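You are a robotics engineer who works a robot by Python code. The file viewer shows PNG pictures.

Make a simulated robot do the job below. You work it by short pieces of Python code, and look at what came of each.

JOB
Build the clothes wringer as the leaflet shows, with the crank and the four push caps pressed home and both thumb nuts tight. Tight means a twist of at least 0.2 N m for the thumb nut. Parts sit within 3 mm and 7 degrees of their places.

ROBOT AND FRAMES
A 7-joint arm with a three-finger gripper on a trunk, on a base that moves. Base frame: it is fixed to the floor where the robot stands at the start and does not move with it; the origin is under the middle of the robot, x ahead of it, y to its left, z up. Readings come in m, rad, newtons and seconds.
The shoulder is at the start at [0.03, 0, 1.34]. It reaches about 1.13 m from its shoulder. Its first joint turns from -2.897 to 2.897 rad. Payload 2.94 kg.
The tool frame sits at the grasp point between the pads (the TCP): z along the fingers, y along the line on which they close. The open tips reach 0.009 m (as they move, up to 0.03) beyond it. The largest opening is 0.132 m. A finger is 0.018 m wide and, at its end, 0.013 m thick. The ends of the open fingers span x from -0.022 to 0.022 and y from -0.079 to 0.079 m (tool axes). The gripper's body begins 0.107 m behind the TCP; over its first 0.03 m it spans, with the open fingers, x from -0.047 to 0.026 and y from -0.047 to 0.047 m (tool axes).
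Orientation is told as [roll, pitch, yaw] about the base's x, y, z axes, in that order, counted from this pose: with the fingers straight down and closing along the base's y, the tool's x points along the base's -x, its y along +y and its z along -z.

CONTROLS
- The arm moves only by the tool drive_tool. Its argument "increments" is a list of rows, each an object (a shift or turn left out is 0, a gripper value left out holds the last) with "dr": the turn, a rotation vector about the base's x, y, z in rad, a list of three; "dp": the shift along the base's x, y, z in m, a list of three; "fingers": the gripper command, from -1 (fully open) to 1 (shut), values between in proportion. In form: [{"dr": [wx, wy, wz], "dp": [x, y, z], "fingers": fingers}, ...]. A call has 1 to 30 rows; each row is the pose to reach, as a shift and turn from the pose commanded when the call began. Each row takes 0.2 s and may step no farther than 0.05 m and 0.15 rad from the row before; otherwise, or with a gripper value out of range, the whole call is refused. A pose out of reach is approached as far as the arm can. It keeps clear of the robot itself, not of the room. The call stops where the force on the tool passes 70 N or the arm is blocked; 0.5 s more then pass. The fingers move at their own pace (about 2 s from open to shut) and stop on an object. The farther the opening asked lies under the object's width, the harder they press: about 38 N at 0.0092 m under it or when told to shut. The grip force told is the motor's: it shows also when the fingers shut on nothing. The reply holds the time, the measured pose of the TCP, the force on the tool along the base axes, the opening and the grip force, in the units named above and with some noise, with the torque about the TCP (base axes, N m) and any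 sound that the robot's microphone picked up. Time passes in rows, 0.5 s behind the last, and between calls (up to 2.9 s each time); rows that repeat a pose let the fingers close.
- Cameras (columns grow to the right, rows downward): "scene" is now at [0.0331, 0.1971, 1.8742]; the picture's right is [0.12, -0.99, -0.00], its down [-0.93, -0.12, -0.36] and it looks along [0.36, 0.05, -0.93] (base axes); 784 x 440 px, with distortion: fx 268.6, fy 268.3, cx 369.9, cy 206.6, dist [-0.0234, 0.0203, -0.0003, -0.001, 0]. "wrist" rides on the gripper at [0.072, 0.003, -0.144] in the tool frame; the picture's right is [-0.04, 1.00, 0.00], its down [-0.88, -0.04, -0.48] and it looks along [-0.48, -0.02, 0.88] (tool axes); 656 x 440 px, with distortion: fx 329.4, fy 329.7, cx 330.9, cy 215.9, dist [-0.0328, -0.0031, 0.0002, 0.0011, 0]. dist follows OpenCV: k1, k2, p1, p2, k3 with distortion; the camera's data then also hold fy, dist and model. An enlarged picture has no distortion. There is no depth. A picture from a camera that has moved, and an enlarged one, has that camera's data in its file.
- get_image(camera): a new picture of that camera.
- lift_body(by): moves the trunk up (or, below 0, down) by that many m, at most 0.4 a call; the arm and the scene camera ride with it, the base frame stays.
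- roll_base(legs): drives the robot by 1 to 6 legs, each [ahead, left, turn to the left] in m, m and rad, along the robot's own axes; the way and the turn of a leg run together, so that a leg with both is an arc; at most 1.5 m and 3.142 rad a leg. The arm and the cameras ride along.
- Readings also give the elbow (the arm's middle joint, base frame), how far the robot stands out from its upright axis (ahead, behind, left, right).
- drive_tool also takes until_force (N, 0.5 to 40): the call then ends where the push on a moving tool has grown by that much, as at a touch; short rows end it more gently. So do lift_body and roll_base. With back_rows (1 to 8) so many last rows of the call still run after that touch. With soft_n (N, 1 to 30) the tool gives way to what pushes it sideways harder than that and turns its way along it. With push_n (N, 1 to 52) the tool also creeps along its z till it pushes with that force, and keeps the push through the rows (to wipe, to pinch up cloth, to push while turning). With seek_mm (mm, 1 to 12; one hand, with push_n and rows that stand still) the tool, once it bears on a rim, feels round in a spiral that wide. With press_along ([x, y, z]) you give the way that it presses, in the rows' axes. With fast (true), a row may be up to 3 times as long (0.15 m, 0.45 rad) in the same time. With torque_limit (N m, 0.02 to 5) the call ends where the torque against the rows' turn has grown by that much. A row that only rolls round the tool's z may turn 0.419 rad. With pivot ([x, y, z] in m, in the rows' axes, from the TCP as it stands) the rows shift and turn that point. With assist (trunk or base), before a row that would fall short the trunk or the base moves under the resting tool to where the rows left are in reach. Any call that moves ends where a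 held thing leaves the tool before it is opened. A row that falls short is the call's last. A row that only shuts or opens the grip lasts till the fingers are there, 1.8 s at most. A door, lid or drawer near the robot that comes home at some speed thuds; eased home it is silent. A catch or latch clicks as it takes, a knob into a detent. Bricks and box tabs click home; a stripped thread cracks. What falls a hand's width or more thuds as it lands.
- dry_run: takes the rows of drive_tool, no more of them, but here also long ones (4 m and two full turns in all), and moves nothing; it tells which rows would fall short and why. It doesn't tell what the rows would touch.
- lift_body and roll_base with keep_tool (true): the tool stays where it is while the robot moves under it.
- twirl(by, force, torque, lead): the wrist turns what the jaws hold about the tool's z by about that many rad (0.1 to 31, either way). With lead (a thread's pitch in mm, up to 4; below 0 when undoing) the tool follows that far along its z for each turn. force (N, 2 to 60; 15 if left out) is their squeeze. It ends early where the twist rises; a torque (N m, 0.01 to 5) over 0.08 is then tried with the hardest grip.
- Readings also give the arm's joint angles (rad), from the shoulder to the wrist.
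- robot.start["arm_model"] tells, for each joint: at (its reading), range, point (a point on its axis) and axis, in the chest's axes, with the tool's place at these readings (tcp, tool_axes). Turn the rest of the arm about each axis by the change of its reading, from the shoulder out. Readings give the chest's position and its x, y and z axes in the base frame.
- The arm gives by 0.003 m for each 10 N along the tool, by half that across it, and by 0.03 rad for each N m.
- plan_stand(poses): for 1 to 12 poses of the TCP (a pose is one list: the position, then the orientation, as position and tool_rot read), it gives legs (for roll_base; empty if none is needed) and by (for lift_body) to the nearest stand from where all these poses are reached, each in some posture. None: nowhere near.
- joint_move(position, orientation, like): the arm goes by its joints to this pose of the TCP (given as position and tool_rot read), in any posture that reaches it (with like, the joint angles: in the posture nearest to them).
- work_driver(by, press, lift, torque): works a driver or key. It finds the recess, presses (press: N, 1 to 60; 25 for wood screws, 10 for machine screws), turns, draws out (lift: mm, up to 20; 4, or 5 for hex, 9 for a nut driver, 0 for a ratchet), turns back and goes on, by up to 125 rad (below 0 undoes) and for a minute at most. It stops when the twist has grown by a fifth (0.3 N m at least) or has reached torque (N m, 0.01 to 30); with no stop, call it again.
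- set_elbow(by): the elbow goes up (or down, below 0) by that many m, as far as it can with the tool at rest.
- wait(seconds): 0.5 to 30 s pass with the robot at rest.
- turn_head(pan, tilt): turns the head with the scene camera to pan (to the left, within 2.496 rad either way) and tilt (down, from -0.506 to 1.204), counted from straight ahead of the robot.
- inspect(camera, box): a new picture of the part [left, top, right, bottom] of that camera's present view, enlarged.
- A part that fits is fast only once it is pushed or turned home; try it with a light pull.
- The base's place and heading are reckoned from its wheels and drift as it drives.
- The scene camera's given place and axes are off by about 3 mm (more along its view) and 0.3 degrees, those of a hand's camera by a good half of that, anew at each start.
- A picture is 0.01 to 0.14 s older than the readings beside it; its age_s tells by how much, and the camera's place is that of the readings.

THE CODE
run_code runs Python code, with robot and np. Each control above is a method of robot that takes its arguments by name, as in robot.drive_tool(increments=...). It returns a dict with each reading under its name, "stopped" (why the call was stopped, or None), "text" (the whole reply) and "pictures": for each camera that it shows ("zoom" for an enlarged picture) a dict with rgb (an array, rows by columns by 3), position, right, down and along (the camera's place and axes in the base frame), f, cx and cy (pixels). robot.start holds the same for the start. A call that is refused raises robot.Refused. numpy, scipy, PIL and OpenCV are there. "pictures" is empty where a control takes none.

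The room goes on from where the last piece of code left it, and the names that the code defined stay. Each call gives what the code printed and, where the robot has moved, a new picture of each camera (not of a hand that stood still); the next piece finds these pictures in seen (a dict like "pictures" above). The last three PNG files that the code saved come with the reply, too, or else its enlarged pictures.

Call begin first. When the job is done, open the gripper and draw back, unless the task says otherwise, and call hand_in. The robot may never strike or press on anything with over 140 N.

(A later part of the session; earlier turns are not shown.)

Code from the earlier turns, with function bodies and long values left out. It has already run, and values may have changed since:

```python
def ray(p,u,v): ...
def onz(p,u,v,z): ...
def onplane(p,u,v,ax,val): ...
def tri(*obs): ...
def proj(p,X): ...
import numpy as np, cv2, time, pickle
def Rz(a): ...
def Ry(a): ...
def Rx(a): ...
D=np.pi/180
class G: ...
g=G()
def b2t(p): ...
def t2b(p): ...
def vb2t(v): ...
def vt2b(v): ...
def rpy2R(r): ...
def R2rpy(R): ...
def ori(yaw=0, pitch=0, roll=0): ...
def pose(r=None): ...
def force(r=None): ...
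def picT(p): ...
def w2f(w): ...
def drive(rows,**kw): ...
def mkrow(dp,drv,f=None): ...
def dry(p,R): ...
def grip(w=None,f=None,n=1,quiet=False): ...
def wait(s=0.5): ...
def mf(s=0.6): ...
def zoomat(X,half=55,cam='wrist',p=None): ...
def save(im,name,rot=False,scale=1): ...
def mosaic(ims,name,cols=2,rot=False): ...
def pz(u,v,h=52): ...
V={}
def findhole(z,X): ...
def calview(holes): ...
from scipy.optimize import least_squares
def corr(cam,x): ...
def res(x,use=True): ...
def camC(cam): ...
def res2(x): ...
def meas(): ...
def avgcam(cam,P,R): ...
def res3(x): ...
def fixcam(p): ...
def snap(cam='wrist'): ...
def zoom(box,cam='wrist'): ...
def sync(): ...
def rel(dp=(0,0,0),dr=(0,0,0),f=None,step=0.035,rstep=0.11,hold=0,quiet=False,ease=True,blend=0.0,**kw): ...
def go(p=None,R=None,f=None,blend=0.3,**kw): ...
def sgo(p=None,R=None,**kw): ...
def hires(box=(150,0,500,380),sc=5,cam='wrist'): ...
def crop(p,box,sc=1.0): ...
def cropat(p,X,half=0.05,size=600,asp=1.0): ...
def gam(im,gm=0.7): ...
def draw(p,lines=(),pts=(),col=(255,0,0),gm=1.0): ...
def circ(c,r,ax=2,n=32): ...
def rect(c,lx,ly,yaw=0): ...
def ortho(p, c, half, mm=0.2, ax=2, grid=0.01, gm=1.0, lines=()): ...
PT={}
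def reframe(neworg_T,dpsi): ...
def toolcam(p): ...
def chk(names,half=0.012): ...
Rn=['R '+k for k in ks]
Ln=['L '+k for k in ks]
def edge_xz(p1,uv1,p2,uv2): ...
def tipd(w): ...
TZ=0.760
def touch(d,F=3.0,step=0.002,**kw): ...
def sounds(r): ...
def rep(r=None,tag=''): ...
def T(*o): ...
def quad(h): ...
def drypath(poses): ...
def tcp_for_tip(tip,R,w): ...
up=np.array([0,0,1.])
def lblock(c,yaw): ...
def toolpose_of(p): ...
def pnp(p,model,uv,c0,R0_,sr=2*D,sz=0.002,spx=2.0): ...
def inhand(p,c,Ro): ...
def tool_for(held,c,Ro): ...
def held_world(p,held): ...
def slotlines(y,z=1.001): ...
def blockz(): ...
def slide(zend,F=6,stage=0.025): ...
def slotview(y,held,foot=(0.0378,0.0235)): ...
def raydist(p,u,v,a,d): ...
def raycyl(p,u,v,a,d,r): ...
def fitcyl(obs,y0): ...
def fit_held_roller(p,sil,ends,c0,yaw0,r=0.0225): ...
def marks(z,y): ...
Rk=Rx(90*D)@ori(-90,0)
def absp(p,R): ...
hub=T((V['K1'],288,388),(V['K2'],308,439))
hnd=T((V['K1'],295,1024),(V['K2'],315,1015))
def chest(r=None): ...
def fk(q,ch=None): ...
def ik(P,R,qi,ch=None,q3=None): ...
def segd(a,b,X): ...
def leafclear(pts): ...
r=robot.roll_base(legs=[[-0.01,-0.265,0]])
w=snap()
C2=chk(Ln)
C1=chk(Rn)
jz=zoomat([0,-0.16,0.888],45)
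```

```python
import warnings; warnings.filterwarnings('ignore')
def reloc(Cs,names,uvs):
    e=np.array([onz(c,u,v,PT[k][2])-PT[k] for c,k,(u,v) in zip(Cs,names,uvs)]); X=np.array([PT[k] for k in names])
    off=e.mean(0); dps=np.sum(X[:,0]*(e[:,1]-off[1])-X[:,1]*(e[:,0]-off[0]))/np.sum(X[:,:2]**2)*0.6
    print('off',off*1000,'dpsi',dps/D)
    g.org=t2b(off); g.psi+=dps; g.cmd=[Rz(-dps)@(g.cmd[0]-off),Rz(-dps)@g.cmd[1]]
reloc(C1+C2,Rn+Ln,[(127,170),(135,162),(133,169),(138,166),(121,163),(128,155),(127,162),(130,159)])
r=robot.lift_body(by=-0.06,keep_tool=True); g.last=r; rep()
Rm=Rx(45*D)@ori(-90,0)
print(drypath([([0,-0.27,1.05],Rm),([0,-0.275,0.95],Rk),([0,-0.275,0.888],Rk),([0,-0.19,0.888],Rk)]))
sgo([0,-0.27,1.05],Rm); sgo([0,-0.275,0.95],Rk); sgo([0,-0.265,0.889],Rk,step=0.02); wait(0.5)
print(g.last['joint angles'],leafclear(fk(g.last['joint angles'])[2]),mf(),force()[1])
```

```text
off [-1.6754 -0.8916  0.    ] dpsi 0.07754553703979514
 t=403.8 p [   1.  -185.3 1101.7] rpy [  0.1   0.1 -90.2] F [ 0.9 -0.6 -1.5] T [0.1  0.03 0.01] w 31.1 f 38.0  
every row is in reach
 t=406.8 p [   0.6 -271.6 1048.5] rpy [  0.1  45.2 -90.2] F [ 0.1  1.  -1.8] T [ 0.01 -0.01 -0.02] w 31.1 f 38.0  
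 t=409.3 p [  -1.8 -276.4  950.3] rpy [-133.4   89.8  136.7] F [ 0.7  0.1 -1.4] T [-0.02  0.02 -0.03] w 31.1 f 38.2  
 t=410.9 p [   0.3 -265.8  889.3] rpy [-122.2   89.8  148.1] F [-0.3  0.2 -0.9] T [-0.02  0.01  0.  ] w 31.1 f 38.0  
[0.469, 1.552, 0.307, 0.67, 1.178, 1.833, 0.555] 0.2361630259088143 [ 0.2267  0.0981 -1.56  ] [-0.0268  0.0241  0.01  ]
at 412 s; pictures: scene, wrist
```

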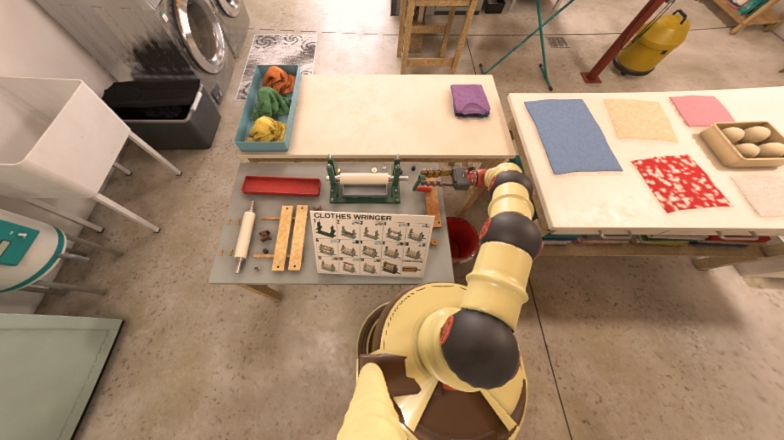

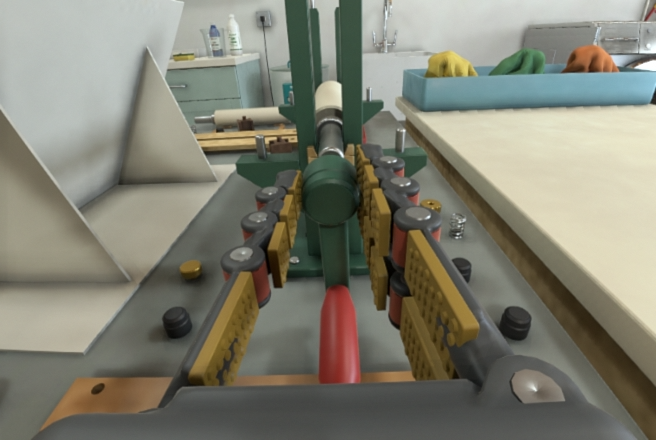

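```python
def ends():
    s_=snap('scene'); zs=zoomat([0,-0.19,0.885],18,'scene',s_)
    zw=zoomat([0,-0.18,0.895],55)
    return zs,zw
zs0,zw0=ends()
rel([0,0.038,0],step=0.006,until_force=3,ease=False); wait(0.5)
zs,zw=ends()
L=[[[0,-0.23,0.8877],[0,-0.14,0.8877]],circ([0,-0.18,0.8877],0.0095,1)]
mosaic([draw(zs0,L,gm=0.8),draw(zw0,L,gm=0.8),draw(zs,L,gm=0.8),draw(zw,L,gm=0.8)],'a.png')
print(toolpose_of(zw))
```

```text
t=413.9 p [  -0.7 -228.9  888.6] rpy [-92.4  89.8 177.6] F [-0.  -0.1 -1.4] T [-0.03 -0.01 -0.01] w 31.1 f 37.6  
(array([-0.0005, -0.2283,  0.8893]), array([[ 0.0004,  1.    , -0.0011],
       [-0.0001,  0.0011,  1.    ],
       [ 1.    , -0.0004,  0.0001]]))
at 414 s; pictures: scene, wrist, a.png
```

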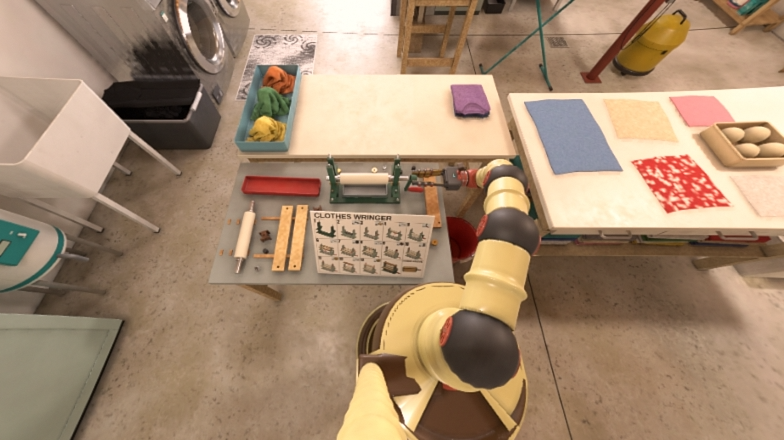

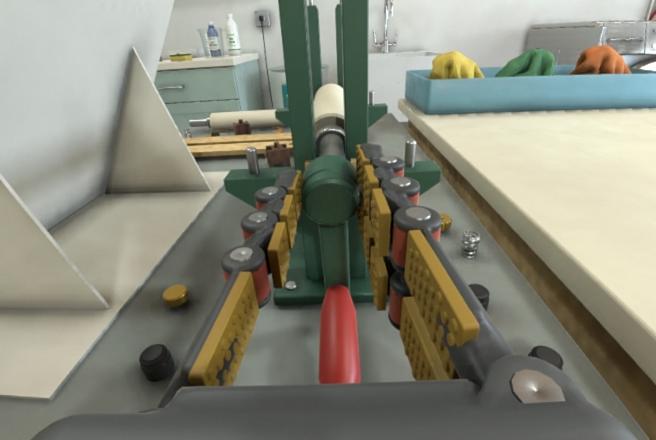

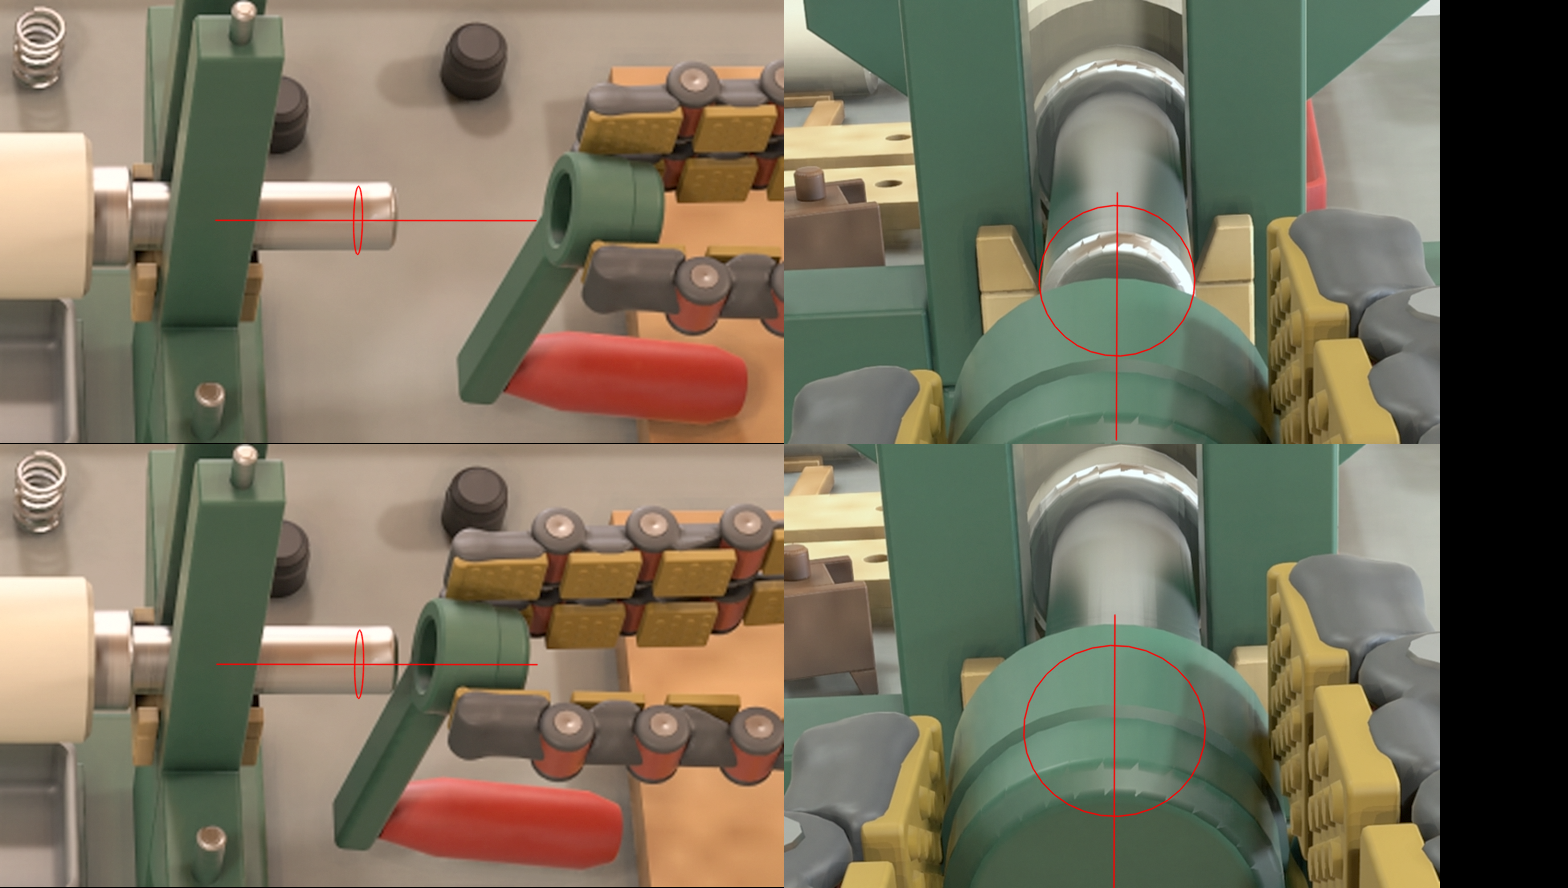

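```python
j=dict(jz); j['position']=jz['position']-np.array([-0.0016754,-0.0008916,0])
a=ortho(j,[0,-0.165,0.888],(0.035,0.025),mm=0.1,gm=0.8)
V['GK2']=hires((270,120,400,400),5)
mosaic([gam(V['GK']['rgb'])[100:1350],gam(V['GK2']['rgb'])[100:1350]],'b.png'); save(a,'a.png')
```

```text
at 414 s; pictures: b.png, a.png
```

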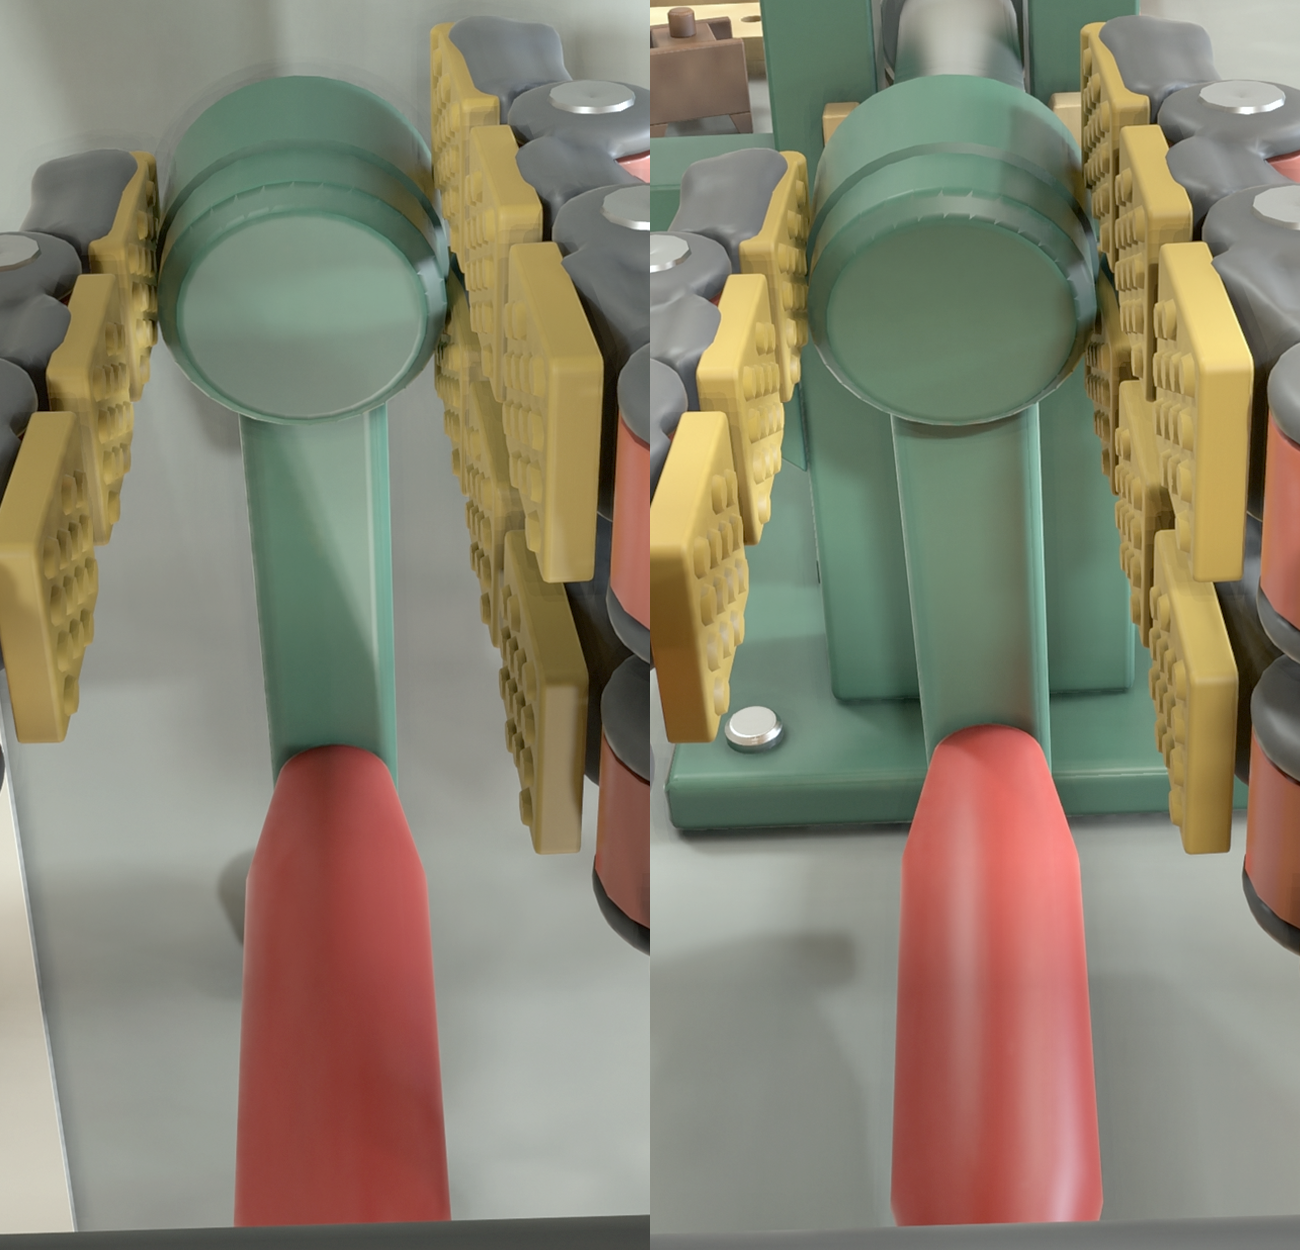

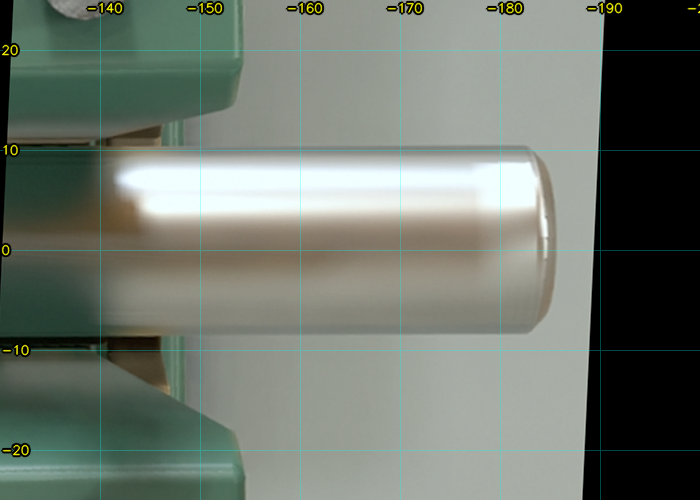

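```python
jn=T((V['K1'],301,788),(V['K2'],317,744))
Rc0=Rz(-91.6*D)  # crank frame: x along arm, z hub axis up, origin at open face centre
o0=np.array([hub[0],hub[1],TZ]); loc=lambda X:Rc0.T@(X-o0)
mj=loc(jn); mh=loc(hub); mt=loc(hnd); print(mj,mh,mt)
def crankfit(p,uvs):
    P,R=toolpose_of(p); Rn_=R@np.diag([-1,1,-1.]); c0=P+R@np.array([0,0.0004,0.036])
    M=[mh,mj,np.array([-0.0157,0,0.0005])]
    def f(x):
        Rr=Rn_@Ry(x[3])@Rz(x[4]); c=c0+Rn_@x[:3]
        return np.concatenate([((proj(p,[c+Rr@m for m in M])-np.array(uvs))/1.5).ravel(),[x[2]/0.001,x[0]/0.003]])
    s=least_squares(f,np.zeros(5)); x=s.x; print(np.round(x[:3]*1000,2),np.round(x[3:]/D,2),np.round(s.fun,1))
    return c0+Rn_@x[:3],Rn_@Ry(x[3])@Rz(x[4])
crankfit(V['GK'],[(302,412),(335,845),(297,176)])
ck,Rck=crankfit(V['GK2'],[(302,417),(338,825),(297,175)]); print(ck,Rck)
# scene: slope of handle against that of the journal
def slope(p,c,d): 
    uv=proj(p,[c,c+0.06*d]); return np.arctan2(*(uv[1]-uv[0])[::-1])/D
hb=ck+Rck@np.array([mt[0],0,0.015])
for t in (0,3,5,7): print(t,slope(zs,hb,Rx(t*D)@np.array([0,-1,0.])))
z2=zoomat([0,-0.225,0.85],18,'scene'); save(z2,'a.png',scale=1.5)
```

```text
[-133.4  -65.1  776.7] [0.3 0.3]
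[0.0789 0.0001 0.0167] [0.     0.     0.0309] [ 0.0864 -0.      0.0876]
[ 2.68  0.24 -7.62] [4.7 0.7] [ 1.2  3.7 -0.1  2.  -1.2 -5.2 -7.6  0.9]
[ 2.32  0.27 -8.17] [7.3  1.03] [ 1.6  4.3 -0.2  2.  -1.6 -5.7 -8.2  0.8]
[ 0.0001 -0.1841  0.887 ] [[ 0.0174  0.9998  0.001 ]
 [ 0.1272 -0.0012 -0.9919]
 [-0.9917  0.0174 -0.1272]]
0 0.08416221533259514
3 1.6153868900850614
5 2.6497389792166857
7 3.6973162498261125
at 414 s; pictures: a.png
```

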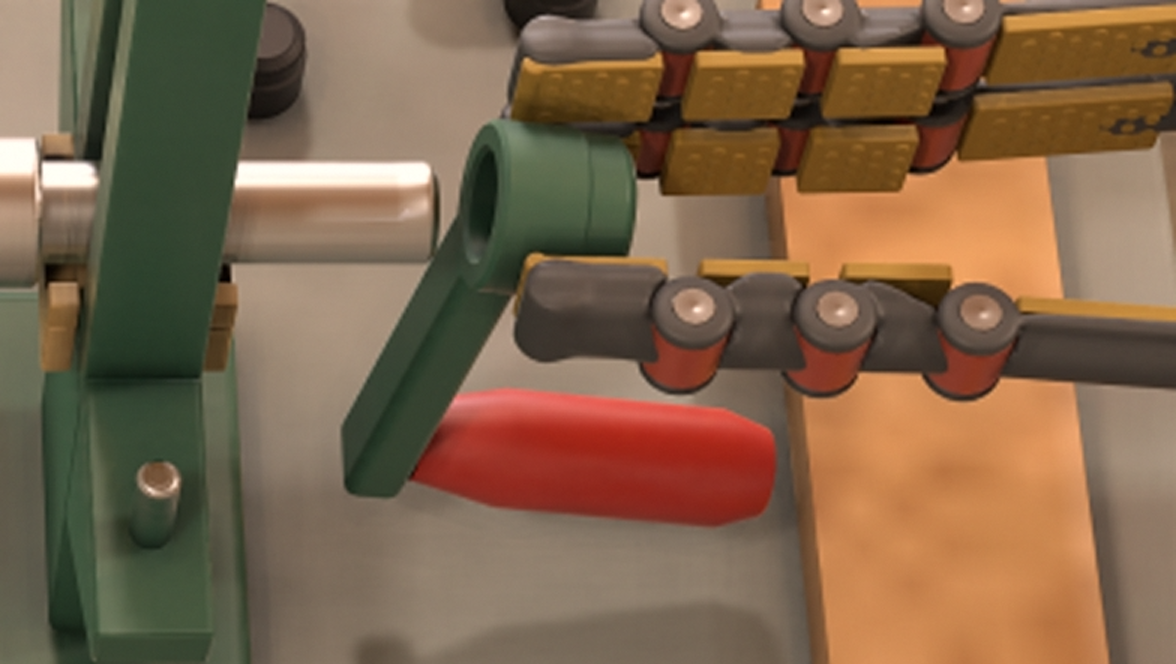

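```python
rel([0.0007,0,0],[-8*D,0,0],rstep=0.04); wait(0.5)
z2=zoomat([0,-0.215,0.86],18,'scene'); zw=zoomat([0,-0.18,0.895],55)
save(z2,'a.png',scale=1.5); save(draw(zw,L,gm=0.8),'b.png'); print(toolpose_of(zw)[0])
```

```text
t=416.1 p [  -0.1 -228.1  889.7] rpy [  0.6  81.9 -89.7] F [-0.  -0.1 -1.6] T [0.01 0.01 0.01] w 31.1 f 38.2  
[-0.0006 -0.2279  0.8902]
at 417 s; pictures: scene, wrist, a.png, b.png
```

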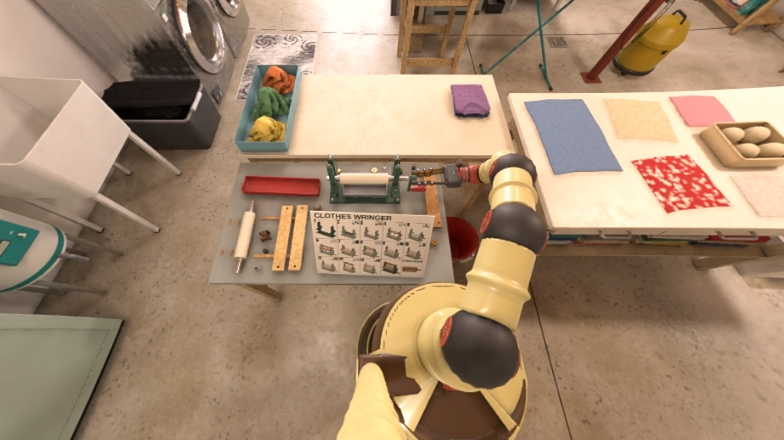

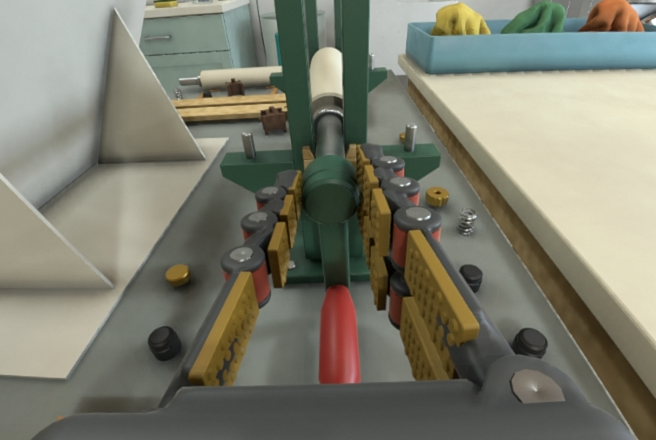

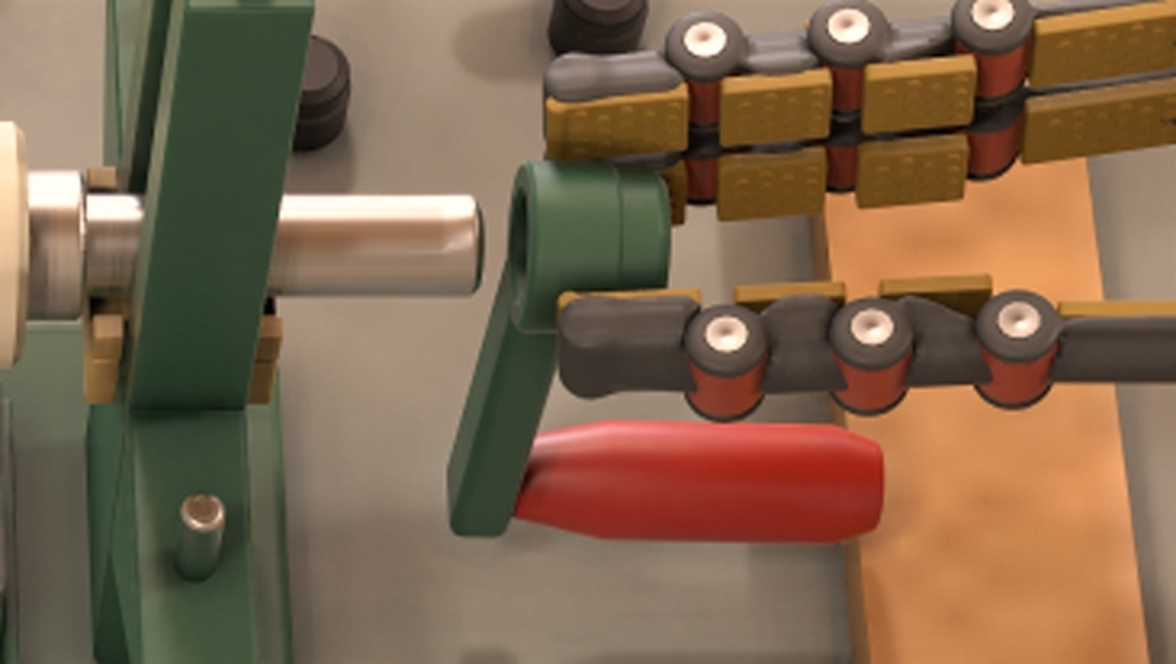

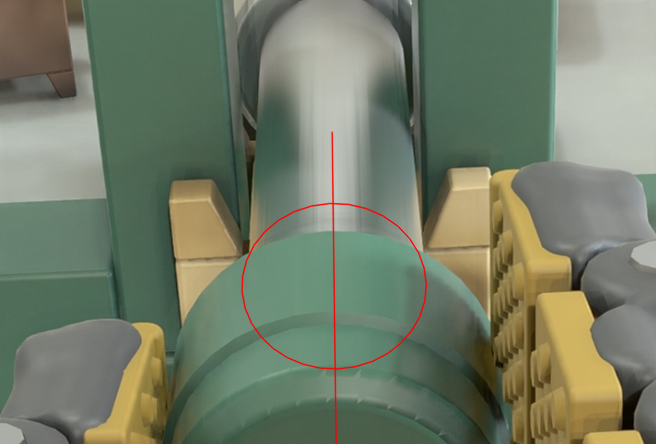

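```python
rel([0.0004,0,-0.0005],[-1.2*D,0,0])
F0=mf(); print(F0)
r=touch([0,0.020,0],F=5,step=0.0015); print(mf()-F0,force()[1])
z2=zoomat([0,-0.205,0.86],18,'scene'); save(z2,'a.png',scale=1.5)
```

```text
t=417.0 p [   0.1 -228.1  888.6] rpy [ -0.1  81.  -90.1] F [ 0.2 -0.2 -1.6] T [-0.03 -0.01 -0.01] w 31.1 f 37.2  
[-0.0684  0.2223 -1.16  ]
 t=420.2 p [  -0.2 -217.4  889.3] rpy [ -0.1  81.1 -90.2] F [-1.2 -0.1 -0.4] T [ 0.03 -0.    0.03] w 31.1 f 38.2 stopped in row 10: TOUCH 
[-0.454  -1.0957  0.69  ] [ 0.0125 -0.0524  0.05  ]
at 421 s; pictures: scene, wrist, a.png
```

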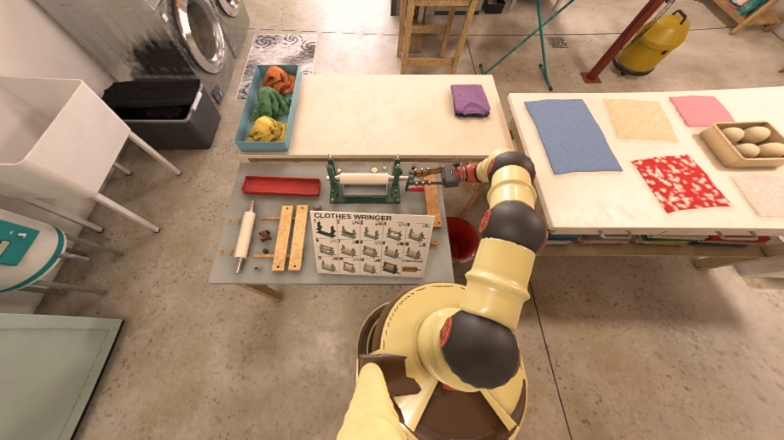

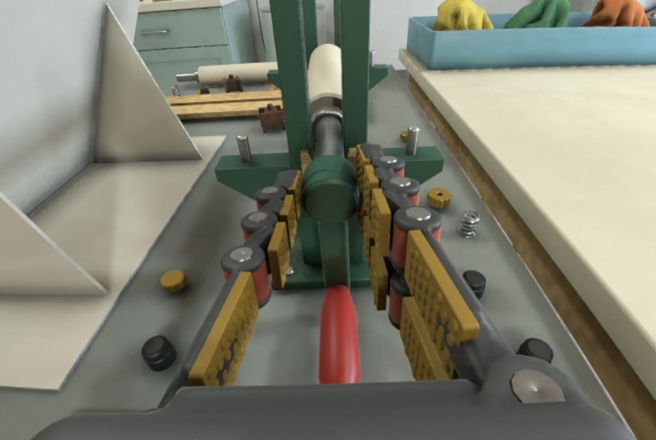

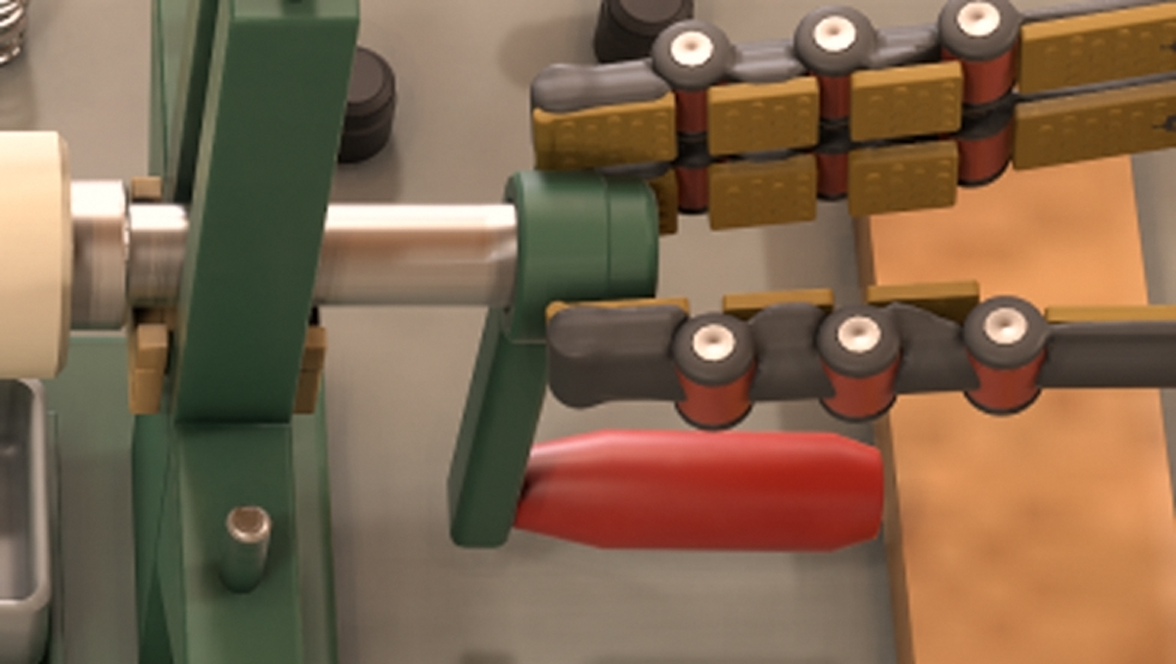

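```python
for i in range(12):
    r=rel([0,0.002,0],hold=2,quiet=True); P,_=pose(); F=vb2t(r['mean force'])-F0
    print(i,np.round(P*1000,1),np.round(F,1),np.round(force()[1],2),r['gripper_width'],[s for s in sounds(r) if not s.startswith('mean')])
    if F[1]<-28 or r['stopped']: break
z2=zoomat([0,-0.205,0.86],18,'scene'); save(z2,'a.png',scale=1.5)
```

```text
0 [   0.4 -217.   889.7] [ 0.3 -3.7  1.1] [ 0.09  0.01 -0.01] 0.0311 []
1 [   0.7 -213.5  888.6] [ 0.2 -0.1  0.7] [ 0.03 -0.   -0.01] 0.0311 []
2 [   0.6 -210.9  890.2] [ 0.2 -2.8  3.5] [0.12 0.03 0.01] 0.0311 []
3 [   0.2 -211.1  889.9] [-0.4 -2.9  4.4] [ 0.09  0.01 -0.03] 0.0311 []
4 [   0.5 -208.5  888.8] [-0.2 -3.2  4.2] [0.11 0.02 0.05] 0.0311 []
5 [  -0.1 -206.1  888.7] [-0.6 -3.2  3.8] [ 0.06 -0.02 -0.03] 0.0311 []
6 [   1.6 -204.5  889.6] [-1.  -2.9  3.8] [0.08 0.01 0.01] 0.0311 []
7 [   1.  -202.2  889.5] [ 0.6 -4.6  4.3] [0.03 0.01 0.25] 0.0311 ['heard: snap']
8 [   0.9 -202.1  889.6] [-1.3 -8.8  2.7] [0.06 0.05 0.25] 0.0311 []
9 [   0.9 -201.9  889.6] [ -1.7 -13.6   2.3] [-0.03  0.02  0.19] 0.0309 []
10 [   1.1 -201.8  889.7] [ -1.4 -16.6   1.9] [-0.05  0.03  0.19] 0.0309 []
11 [   1.2 -202.8  890.9] [ -0.9 -20.5   1.9] [-0.08  0.03  0.11] 0.0309 []
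at 429 s; pictures: scene, wrist, a.png
```

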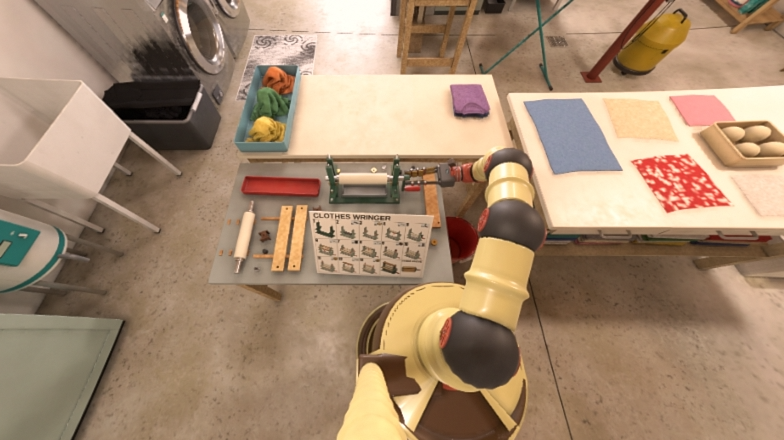

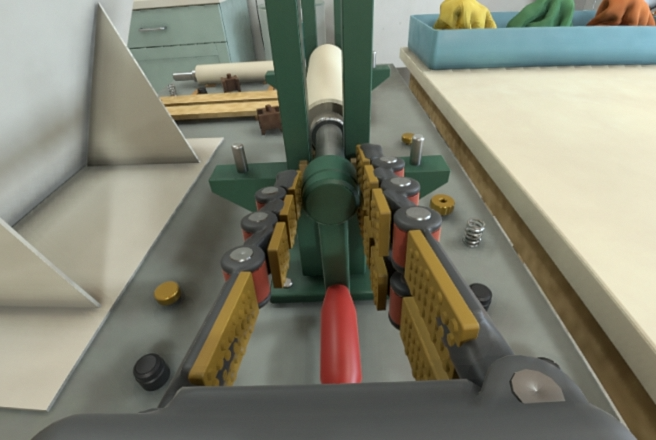

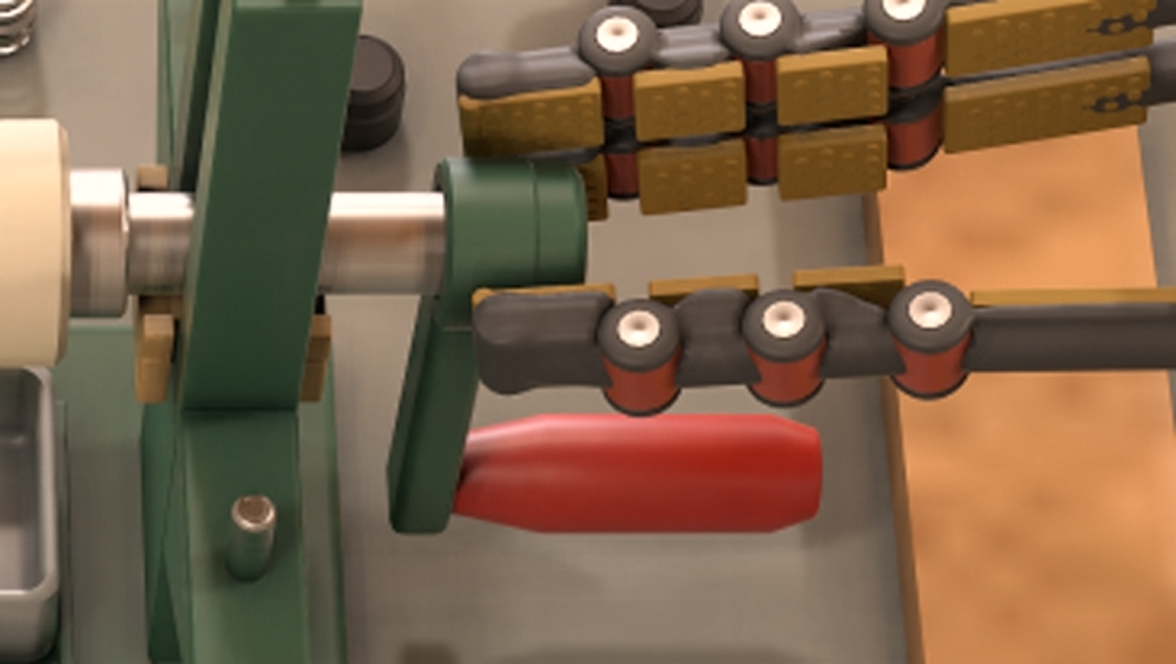

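```python
def show(r,F0):
    P,_=pose(); F=vb2t(r['mean force'])-F0
    print(np.round(P*1000,1),np.round(F,1),np.round(force()[1],2),r['gripper_width'],[s for s in sounds(r) if not s.startswith('mean')]); return P,F
for d in (0.004,0.003,0.002,0.001,0.001,0.001,0.001,0.001):
    r=rel([0,-d,0],hold=2,quiet=True); P,F=show(r,F0)
    if F[1]>8 or P[1]<-0.2042: break
z2=zoomat([0,-0.205,0.86],18,'scene'); z3=zoomat([0,0.11,0.88],18,'scene'); mosaic([z3,z2],'a.png')
```

```text
[   1.  -202.8  890.9] [  0.4 -14.6   0.5] [-0.07 -0.01  0.02] 0.0309 []
[   1.  -203.   890.8] [-0.5 -8.4  2.7] [-0.02  0.    0.  ] 0.0309 []
[   0.9 -203.1  890.8] [ 0.7 -4.1  3.4] [-0.08 -0.03 -0.07] 0.0309 []
[   0.6 -203.2  890.7] [ 1.6 -0.9  3.7] [-0.01 -0.04 -0.1 ] 0.0309 []
[  -0.7 -202.8  890.1] [0.4 1.3 4.2] [ 0.04  0.01 -0.08] 0.0309 []
[  -0.9 -203.1  890.1] [1.6 2.9 4.8] [ 0.05 -0.06 -0.12] 0.0309 []
[   0.2 -204.1  891.1] [0.6 3.3 4.6] [ 0.05  0.   -0.15] 0.0309 []
[  -1.3 -203.7  891.1] [-0.1  4.   5.4] [ 0.08 -0.01 -0.05] 0.0309 []
at 435 s; pictures: scene, wrist, a.png
```

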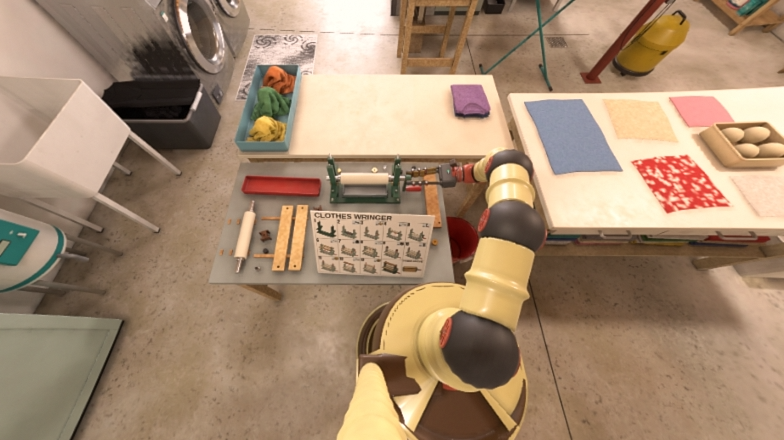

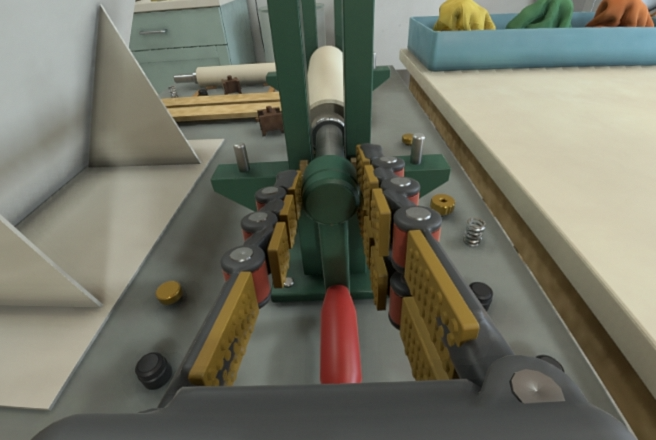

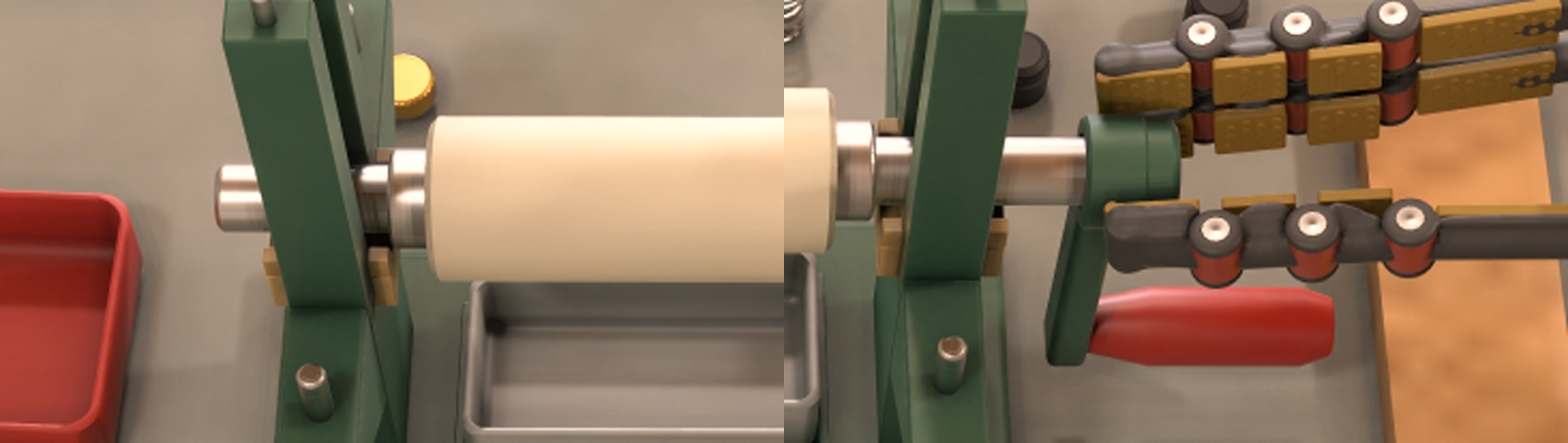

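```python
r=rel([0,-0.0007,0],hold=2,quiet=True); show(r,F0)
r=rel([0,0.002,0.001],hold=2,quiet=True); show(r,F0)
grip(0.05,n=2)
rel([0,-0.05,0.008],step=0.01); 
rel([0,-0.02,0.07],step=0.02)
sgo([0,-0.27,1.06],Rm); sgo([-0.03,-0.15,1.15],ori(-90,0)); wait(0.5)
z=zoomat([0,-0.18,0.86],70); save(gam(z['rgb']),'a.png')
```

```text
[  -0.3 -204.2  889.9] [0.6 4.  4.8] [ 0.11  0.02 -0.05] 0.0309 []
[  -0.2 -204.3  890. ] [-0.   1.8  2.3] [ 0.1   0.04 -0.04] 0.0309 []
 t=437.4 p [   0.9 -204.5  891.3] rpy [ -0.7  81.  -90.9] F [-0.4 -0.1  0.7] T [0.   0.02 0.01] w 49.7 f 0.1  mean force: [0.15, 0.21, 0.36]
 t=439.3 p [  -1.1 -255.6  897.3] rpy [ -0.7  81.  -90.9] F [-0.5 -0.5 -0.3] T [-0.03  0.02 -0.03] w 49.7 f 0.0  
 t=441.0 p [  -0.5 -276.4  967.4] rpy [ -0.8  80.8 -91.1] F [-0.6 -0.9  0.5] T [-0.01 -0.02 -0.01] w 49.7 f 0.0  
 t=443.0 p [   1.1 -268.2 1059.3] rpy [ -0.2  44.6 -89.8] F [-0.3 -0.2 -0.2] T [ 0.02 -0.    0.  ] w 49.7 f 0.2  
 t=446.0 p [ -30.9 -149.4 1147.8] rpy [  0.   -0.2 -90.1] F [-0.5  0.3  0.1] T [-0.    0.05  0.  ] w 49.7 f 0.1
at 447 s; pictures: scene, wrist, a.png
```

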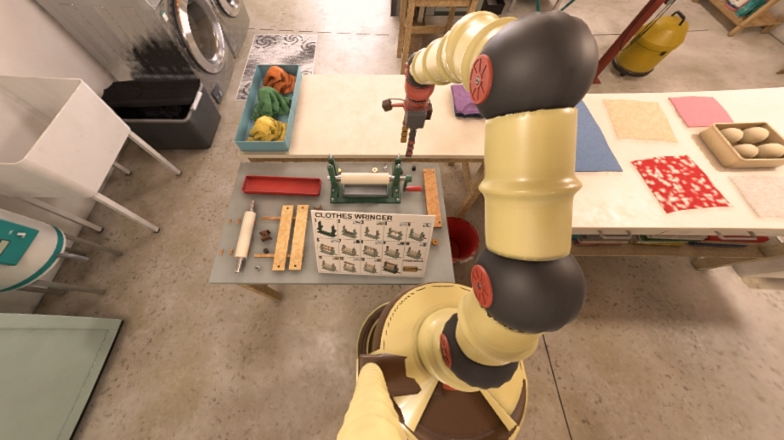

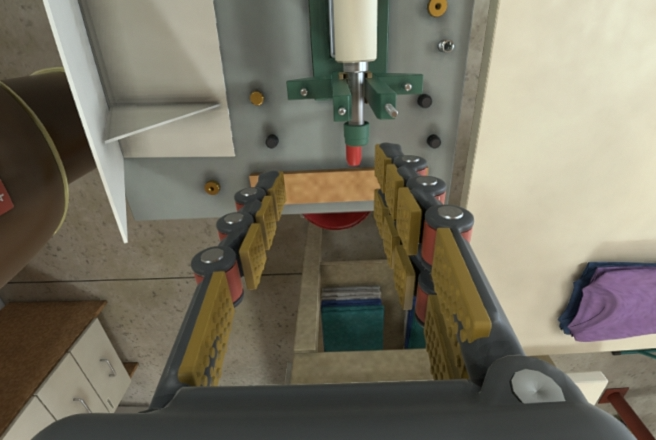

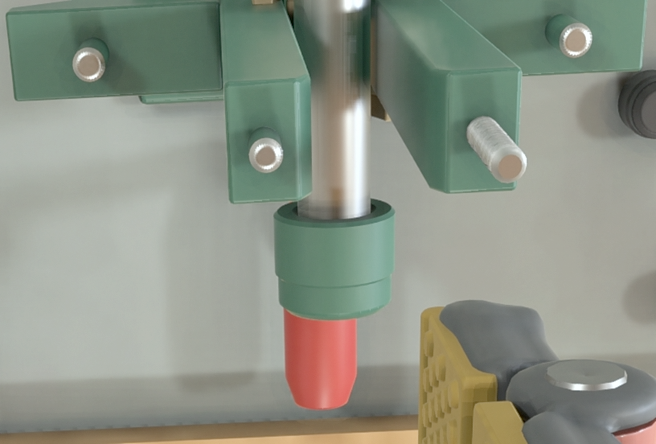

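```python
r=robot.lift_body(by=0.05,keep_tool=True); g.last=r
r=robot.roll_base(legs=[[0,0.265,0],[0.02,0,0]]); g.last=r; rep(); sync(); print(r['robot x, y, heading'],chest()[0])
sgo([0.0,0.085,1.10],ori(-90,0),f=w2f(0.09)); wait(0.5); C2=chk(Ln)
sgo([0.0,-0.175,1.10]); wait(0.5); C1=chk(Rn)
mosaic([draw(c,[circ(PT[k],0.003)],[PT[k]]) for c,k in zip(C1+C2,Rn+Ln)],'a.png',cols=4)
```

```text
t=451.0 p [ -11.9  119.8 1147.8] rpy [ -0.1  -0.2 -89.8] F [ 0.4  0.2 -0.4] T [ 0.03  0.03 -0.04] w 49.7 f 0.0  
[0.0645, 0.2753, 0.151] [-0.6313  0.0495  1.3546]
 t=452.4 p [  -2.2   83.4 1100.7] rpy [ -0.1  -0.1 -89.8] F [ 0.2 -0.3  1. ] T [-0.06  0.01  0.01] w 90.0 f 0.1  
 t=456.0 p [  -0.3 -175.  1101. ] rpy [  0.   -0.1 -89.9] F [ 0.5 -1.1  0.4] T [ 0.05 -0.01  0.04] w 90.0 f 0.1
at 457 s; pictures: scene, wrist, a.png
```

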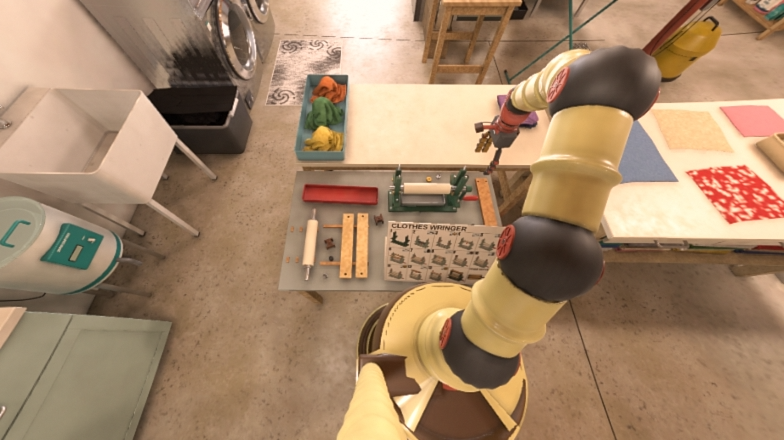

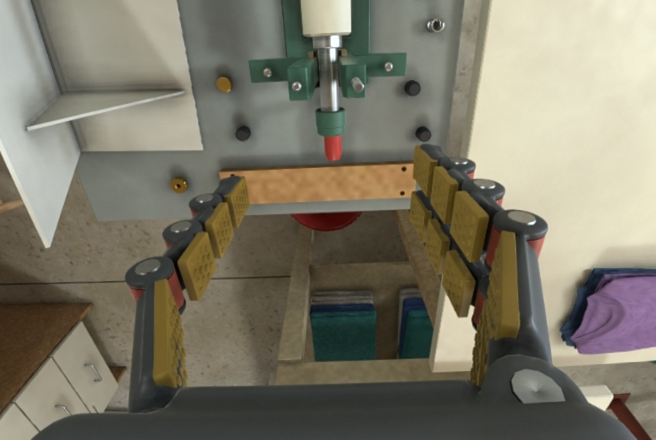

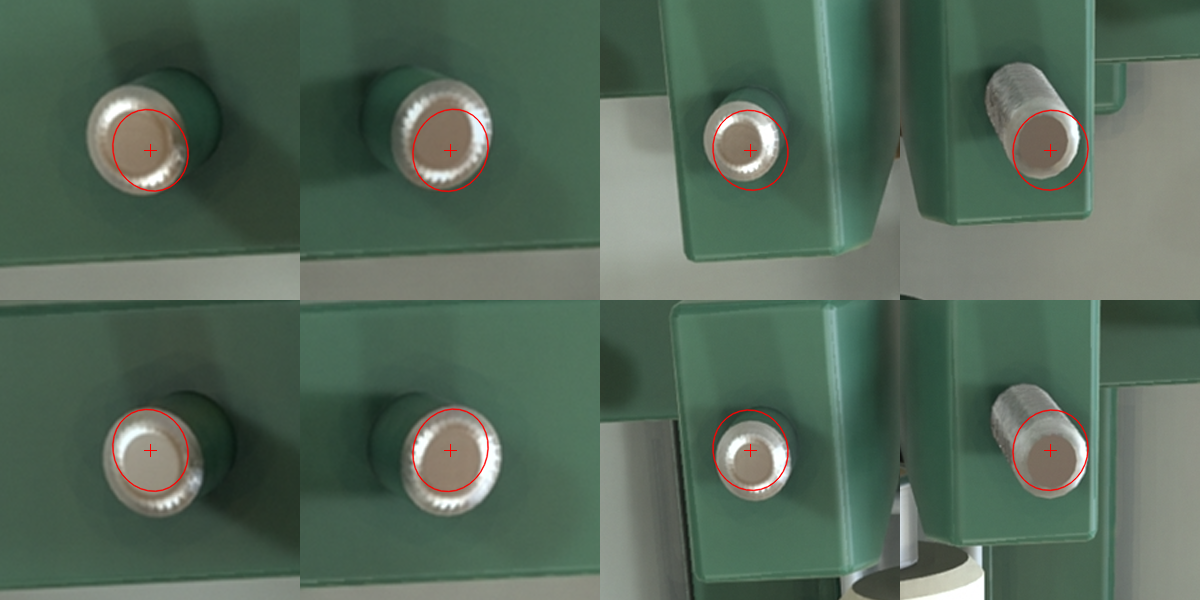

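```python
reloc(C1+C2,Rn+Ln,[(132,140),(143,137),(141,142),(146,141),(149,163),(154,161),(152,163),(153,161)])
sgo([-0.1,0.15,1.12],ori(-20,0),rstep=0.14); sgo([-0.215,0.29,1.12],ori(0,0))
sgo([-0.235,0.31,1.0],step=0.025,f=w2f(0.10)); wait(0.5)
w=snap(); HB=[]; ims=[]
for i in range(4):
    X=PT['hole%d'%i]; u,v=proj(w,X)[0]; print(u,v)
    if v<12: HB.append(X); continue
    z=zoomat(X,55,p=w); b=findhole(z,X); Y=onz(z,b[1],b[2],0.778); HB.append(Y); print(np.round((Y-X)*1000,1)); ims.append(ortho(z,Y,0.03,mm=0.12))
mosaic(ims,'a.png',cols=2)
```

```text
off [-0.3072 -0.0621  0.    ] dpsi -0.09531371810729634
 t=459.9 p [-102.3  151.2 1121.1] rpy [ -0.1   0.  -20.1] F [-0.1  0.4  0.8] T [-0.03  0.02  0.02] w 90.0 f 0.2  
 t=462.0 p [-215.6  289.  1119.8] rpy [ 0.1  0.  -0.2] F [ 0.8  0.5 -0.7] T [-0.02  0.02  0.  ] w 90.0 f 0.0  
 t=463.8 p [-234.6  308.7 1000.3] rpy [-0.1  0.1 -0.2] F [-0.   0.6 -0.8] T [-0.01 -0.03 -0.03] w 99.9 f 0.0  
290.8686267236388 -2.6340421522963027
360.7401871649628 -10.41950572529396
311.3549288528563 233.4697623510788
[ 0.7 -1.1 -0.4]
361.9282775014518 229.4236130020435
[ 0.3 -1.  -0.3]
at 464 s; pictures: scene, wrist, a.png
```

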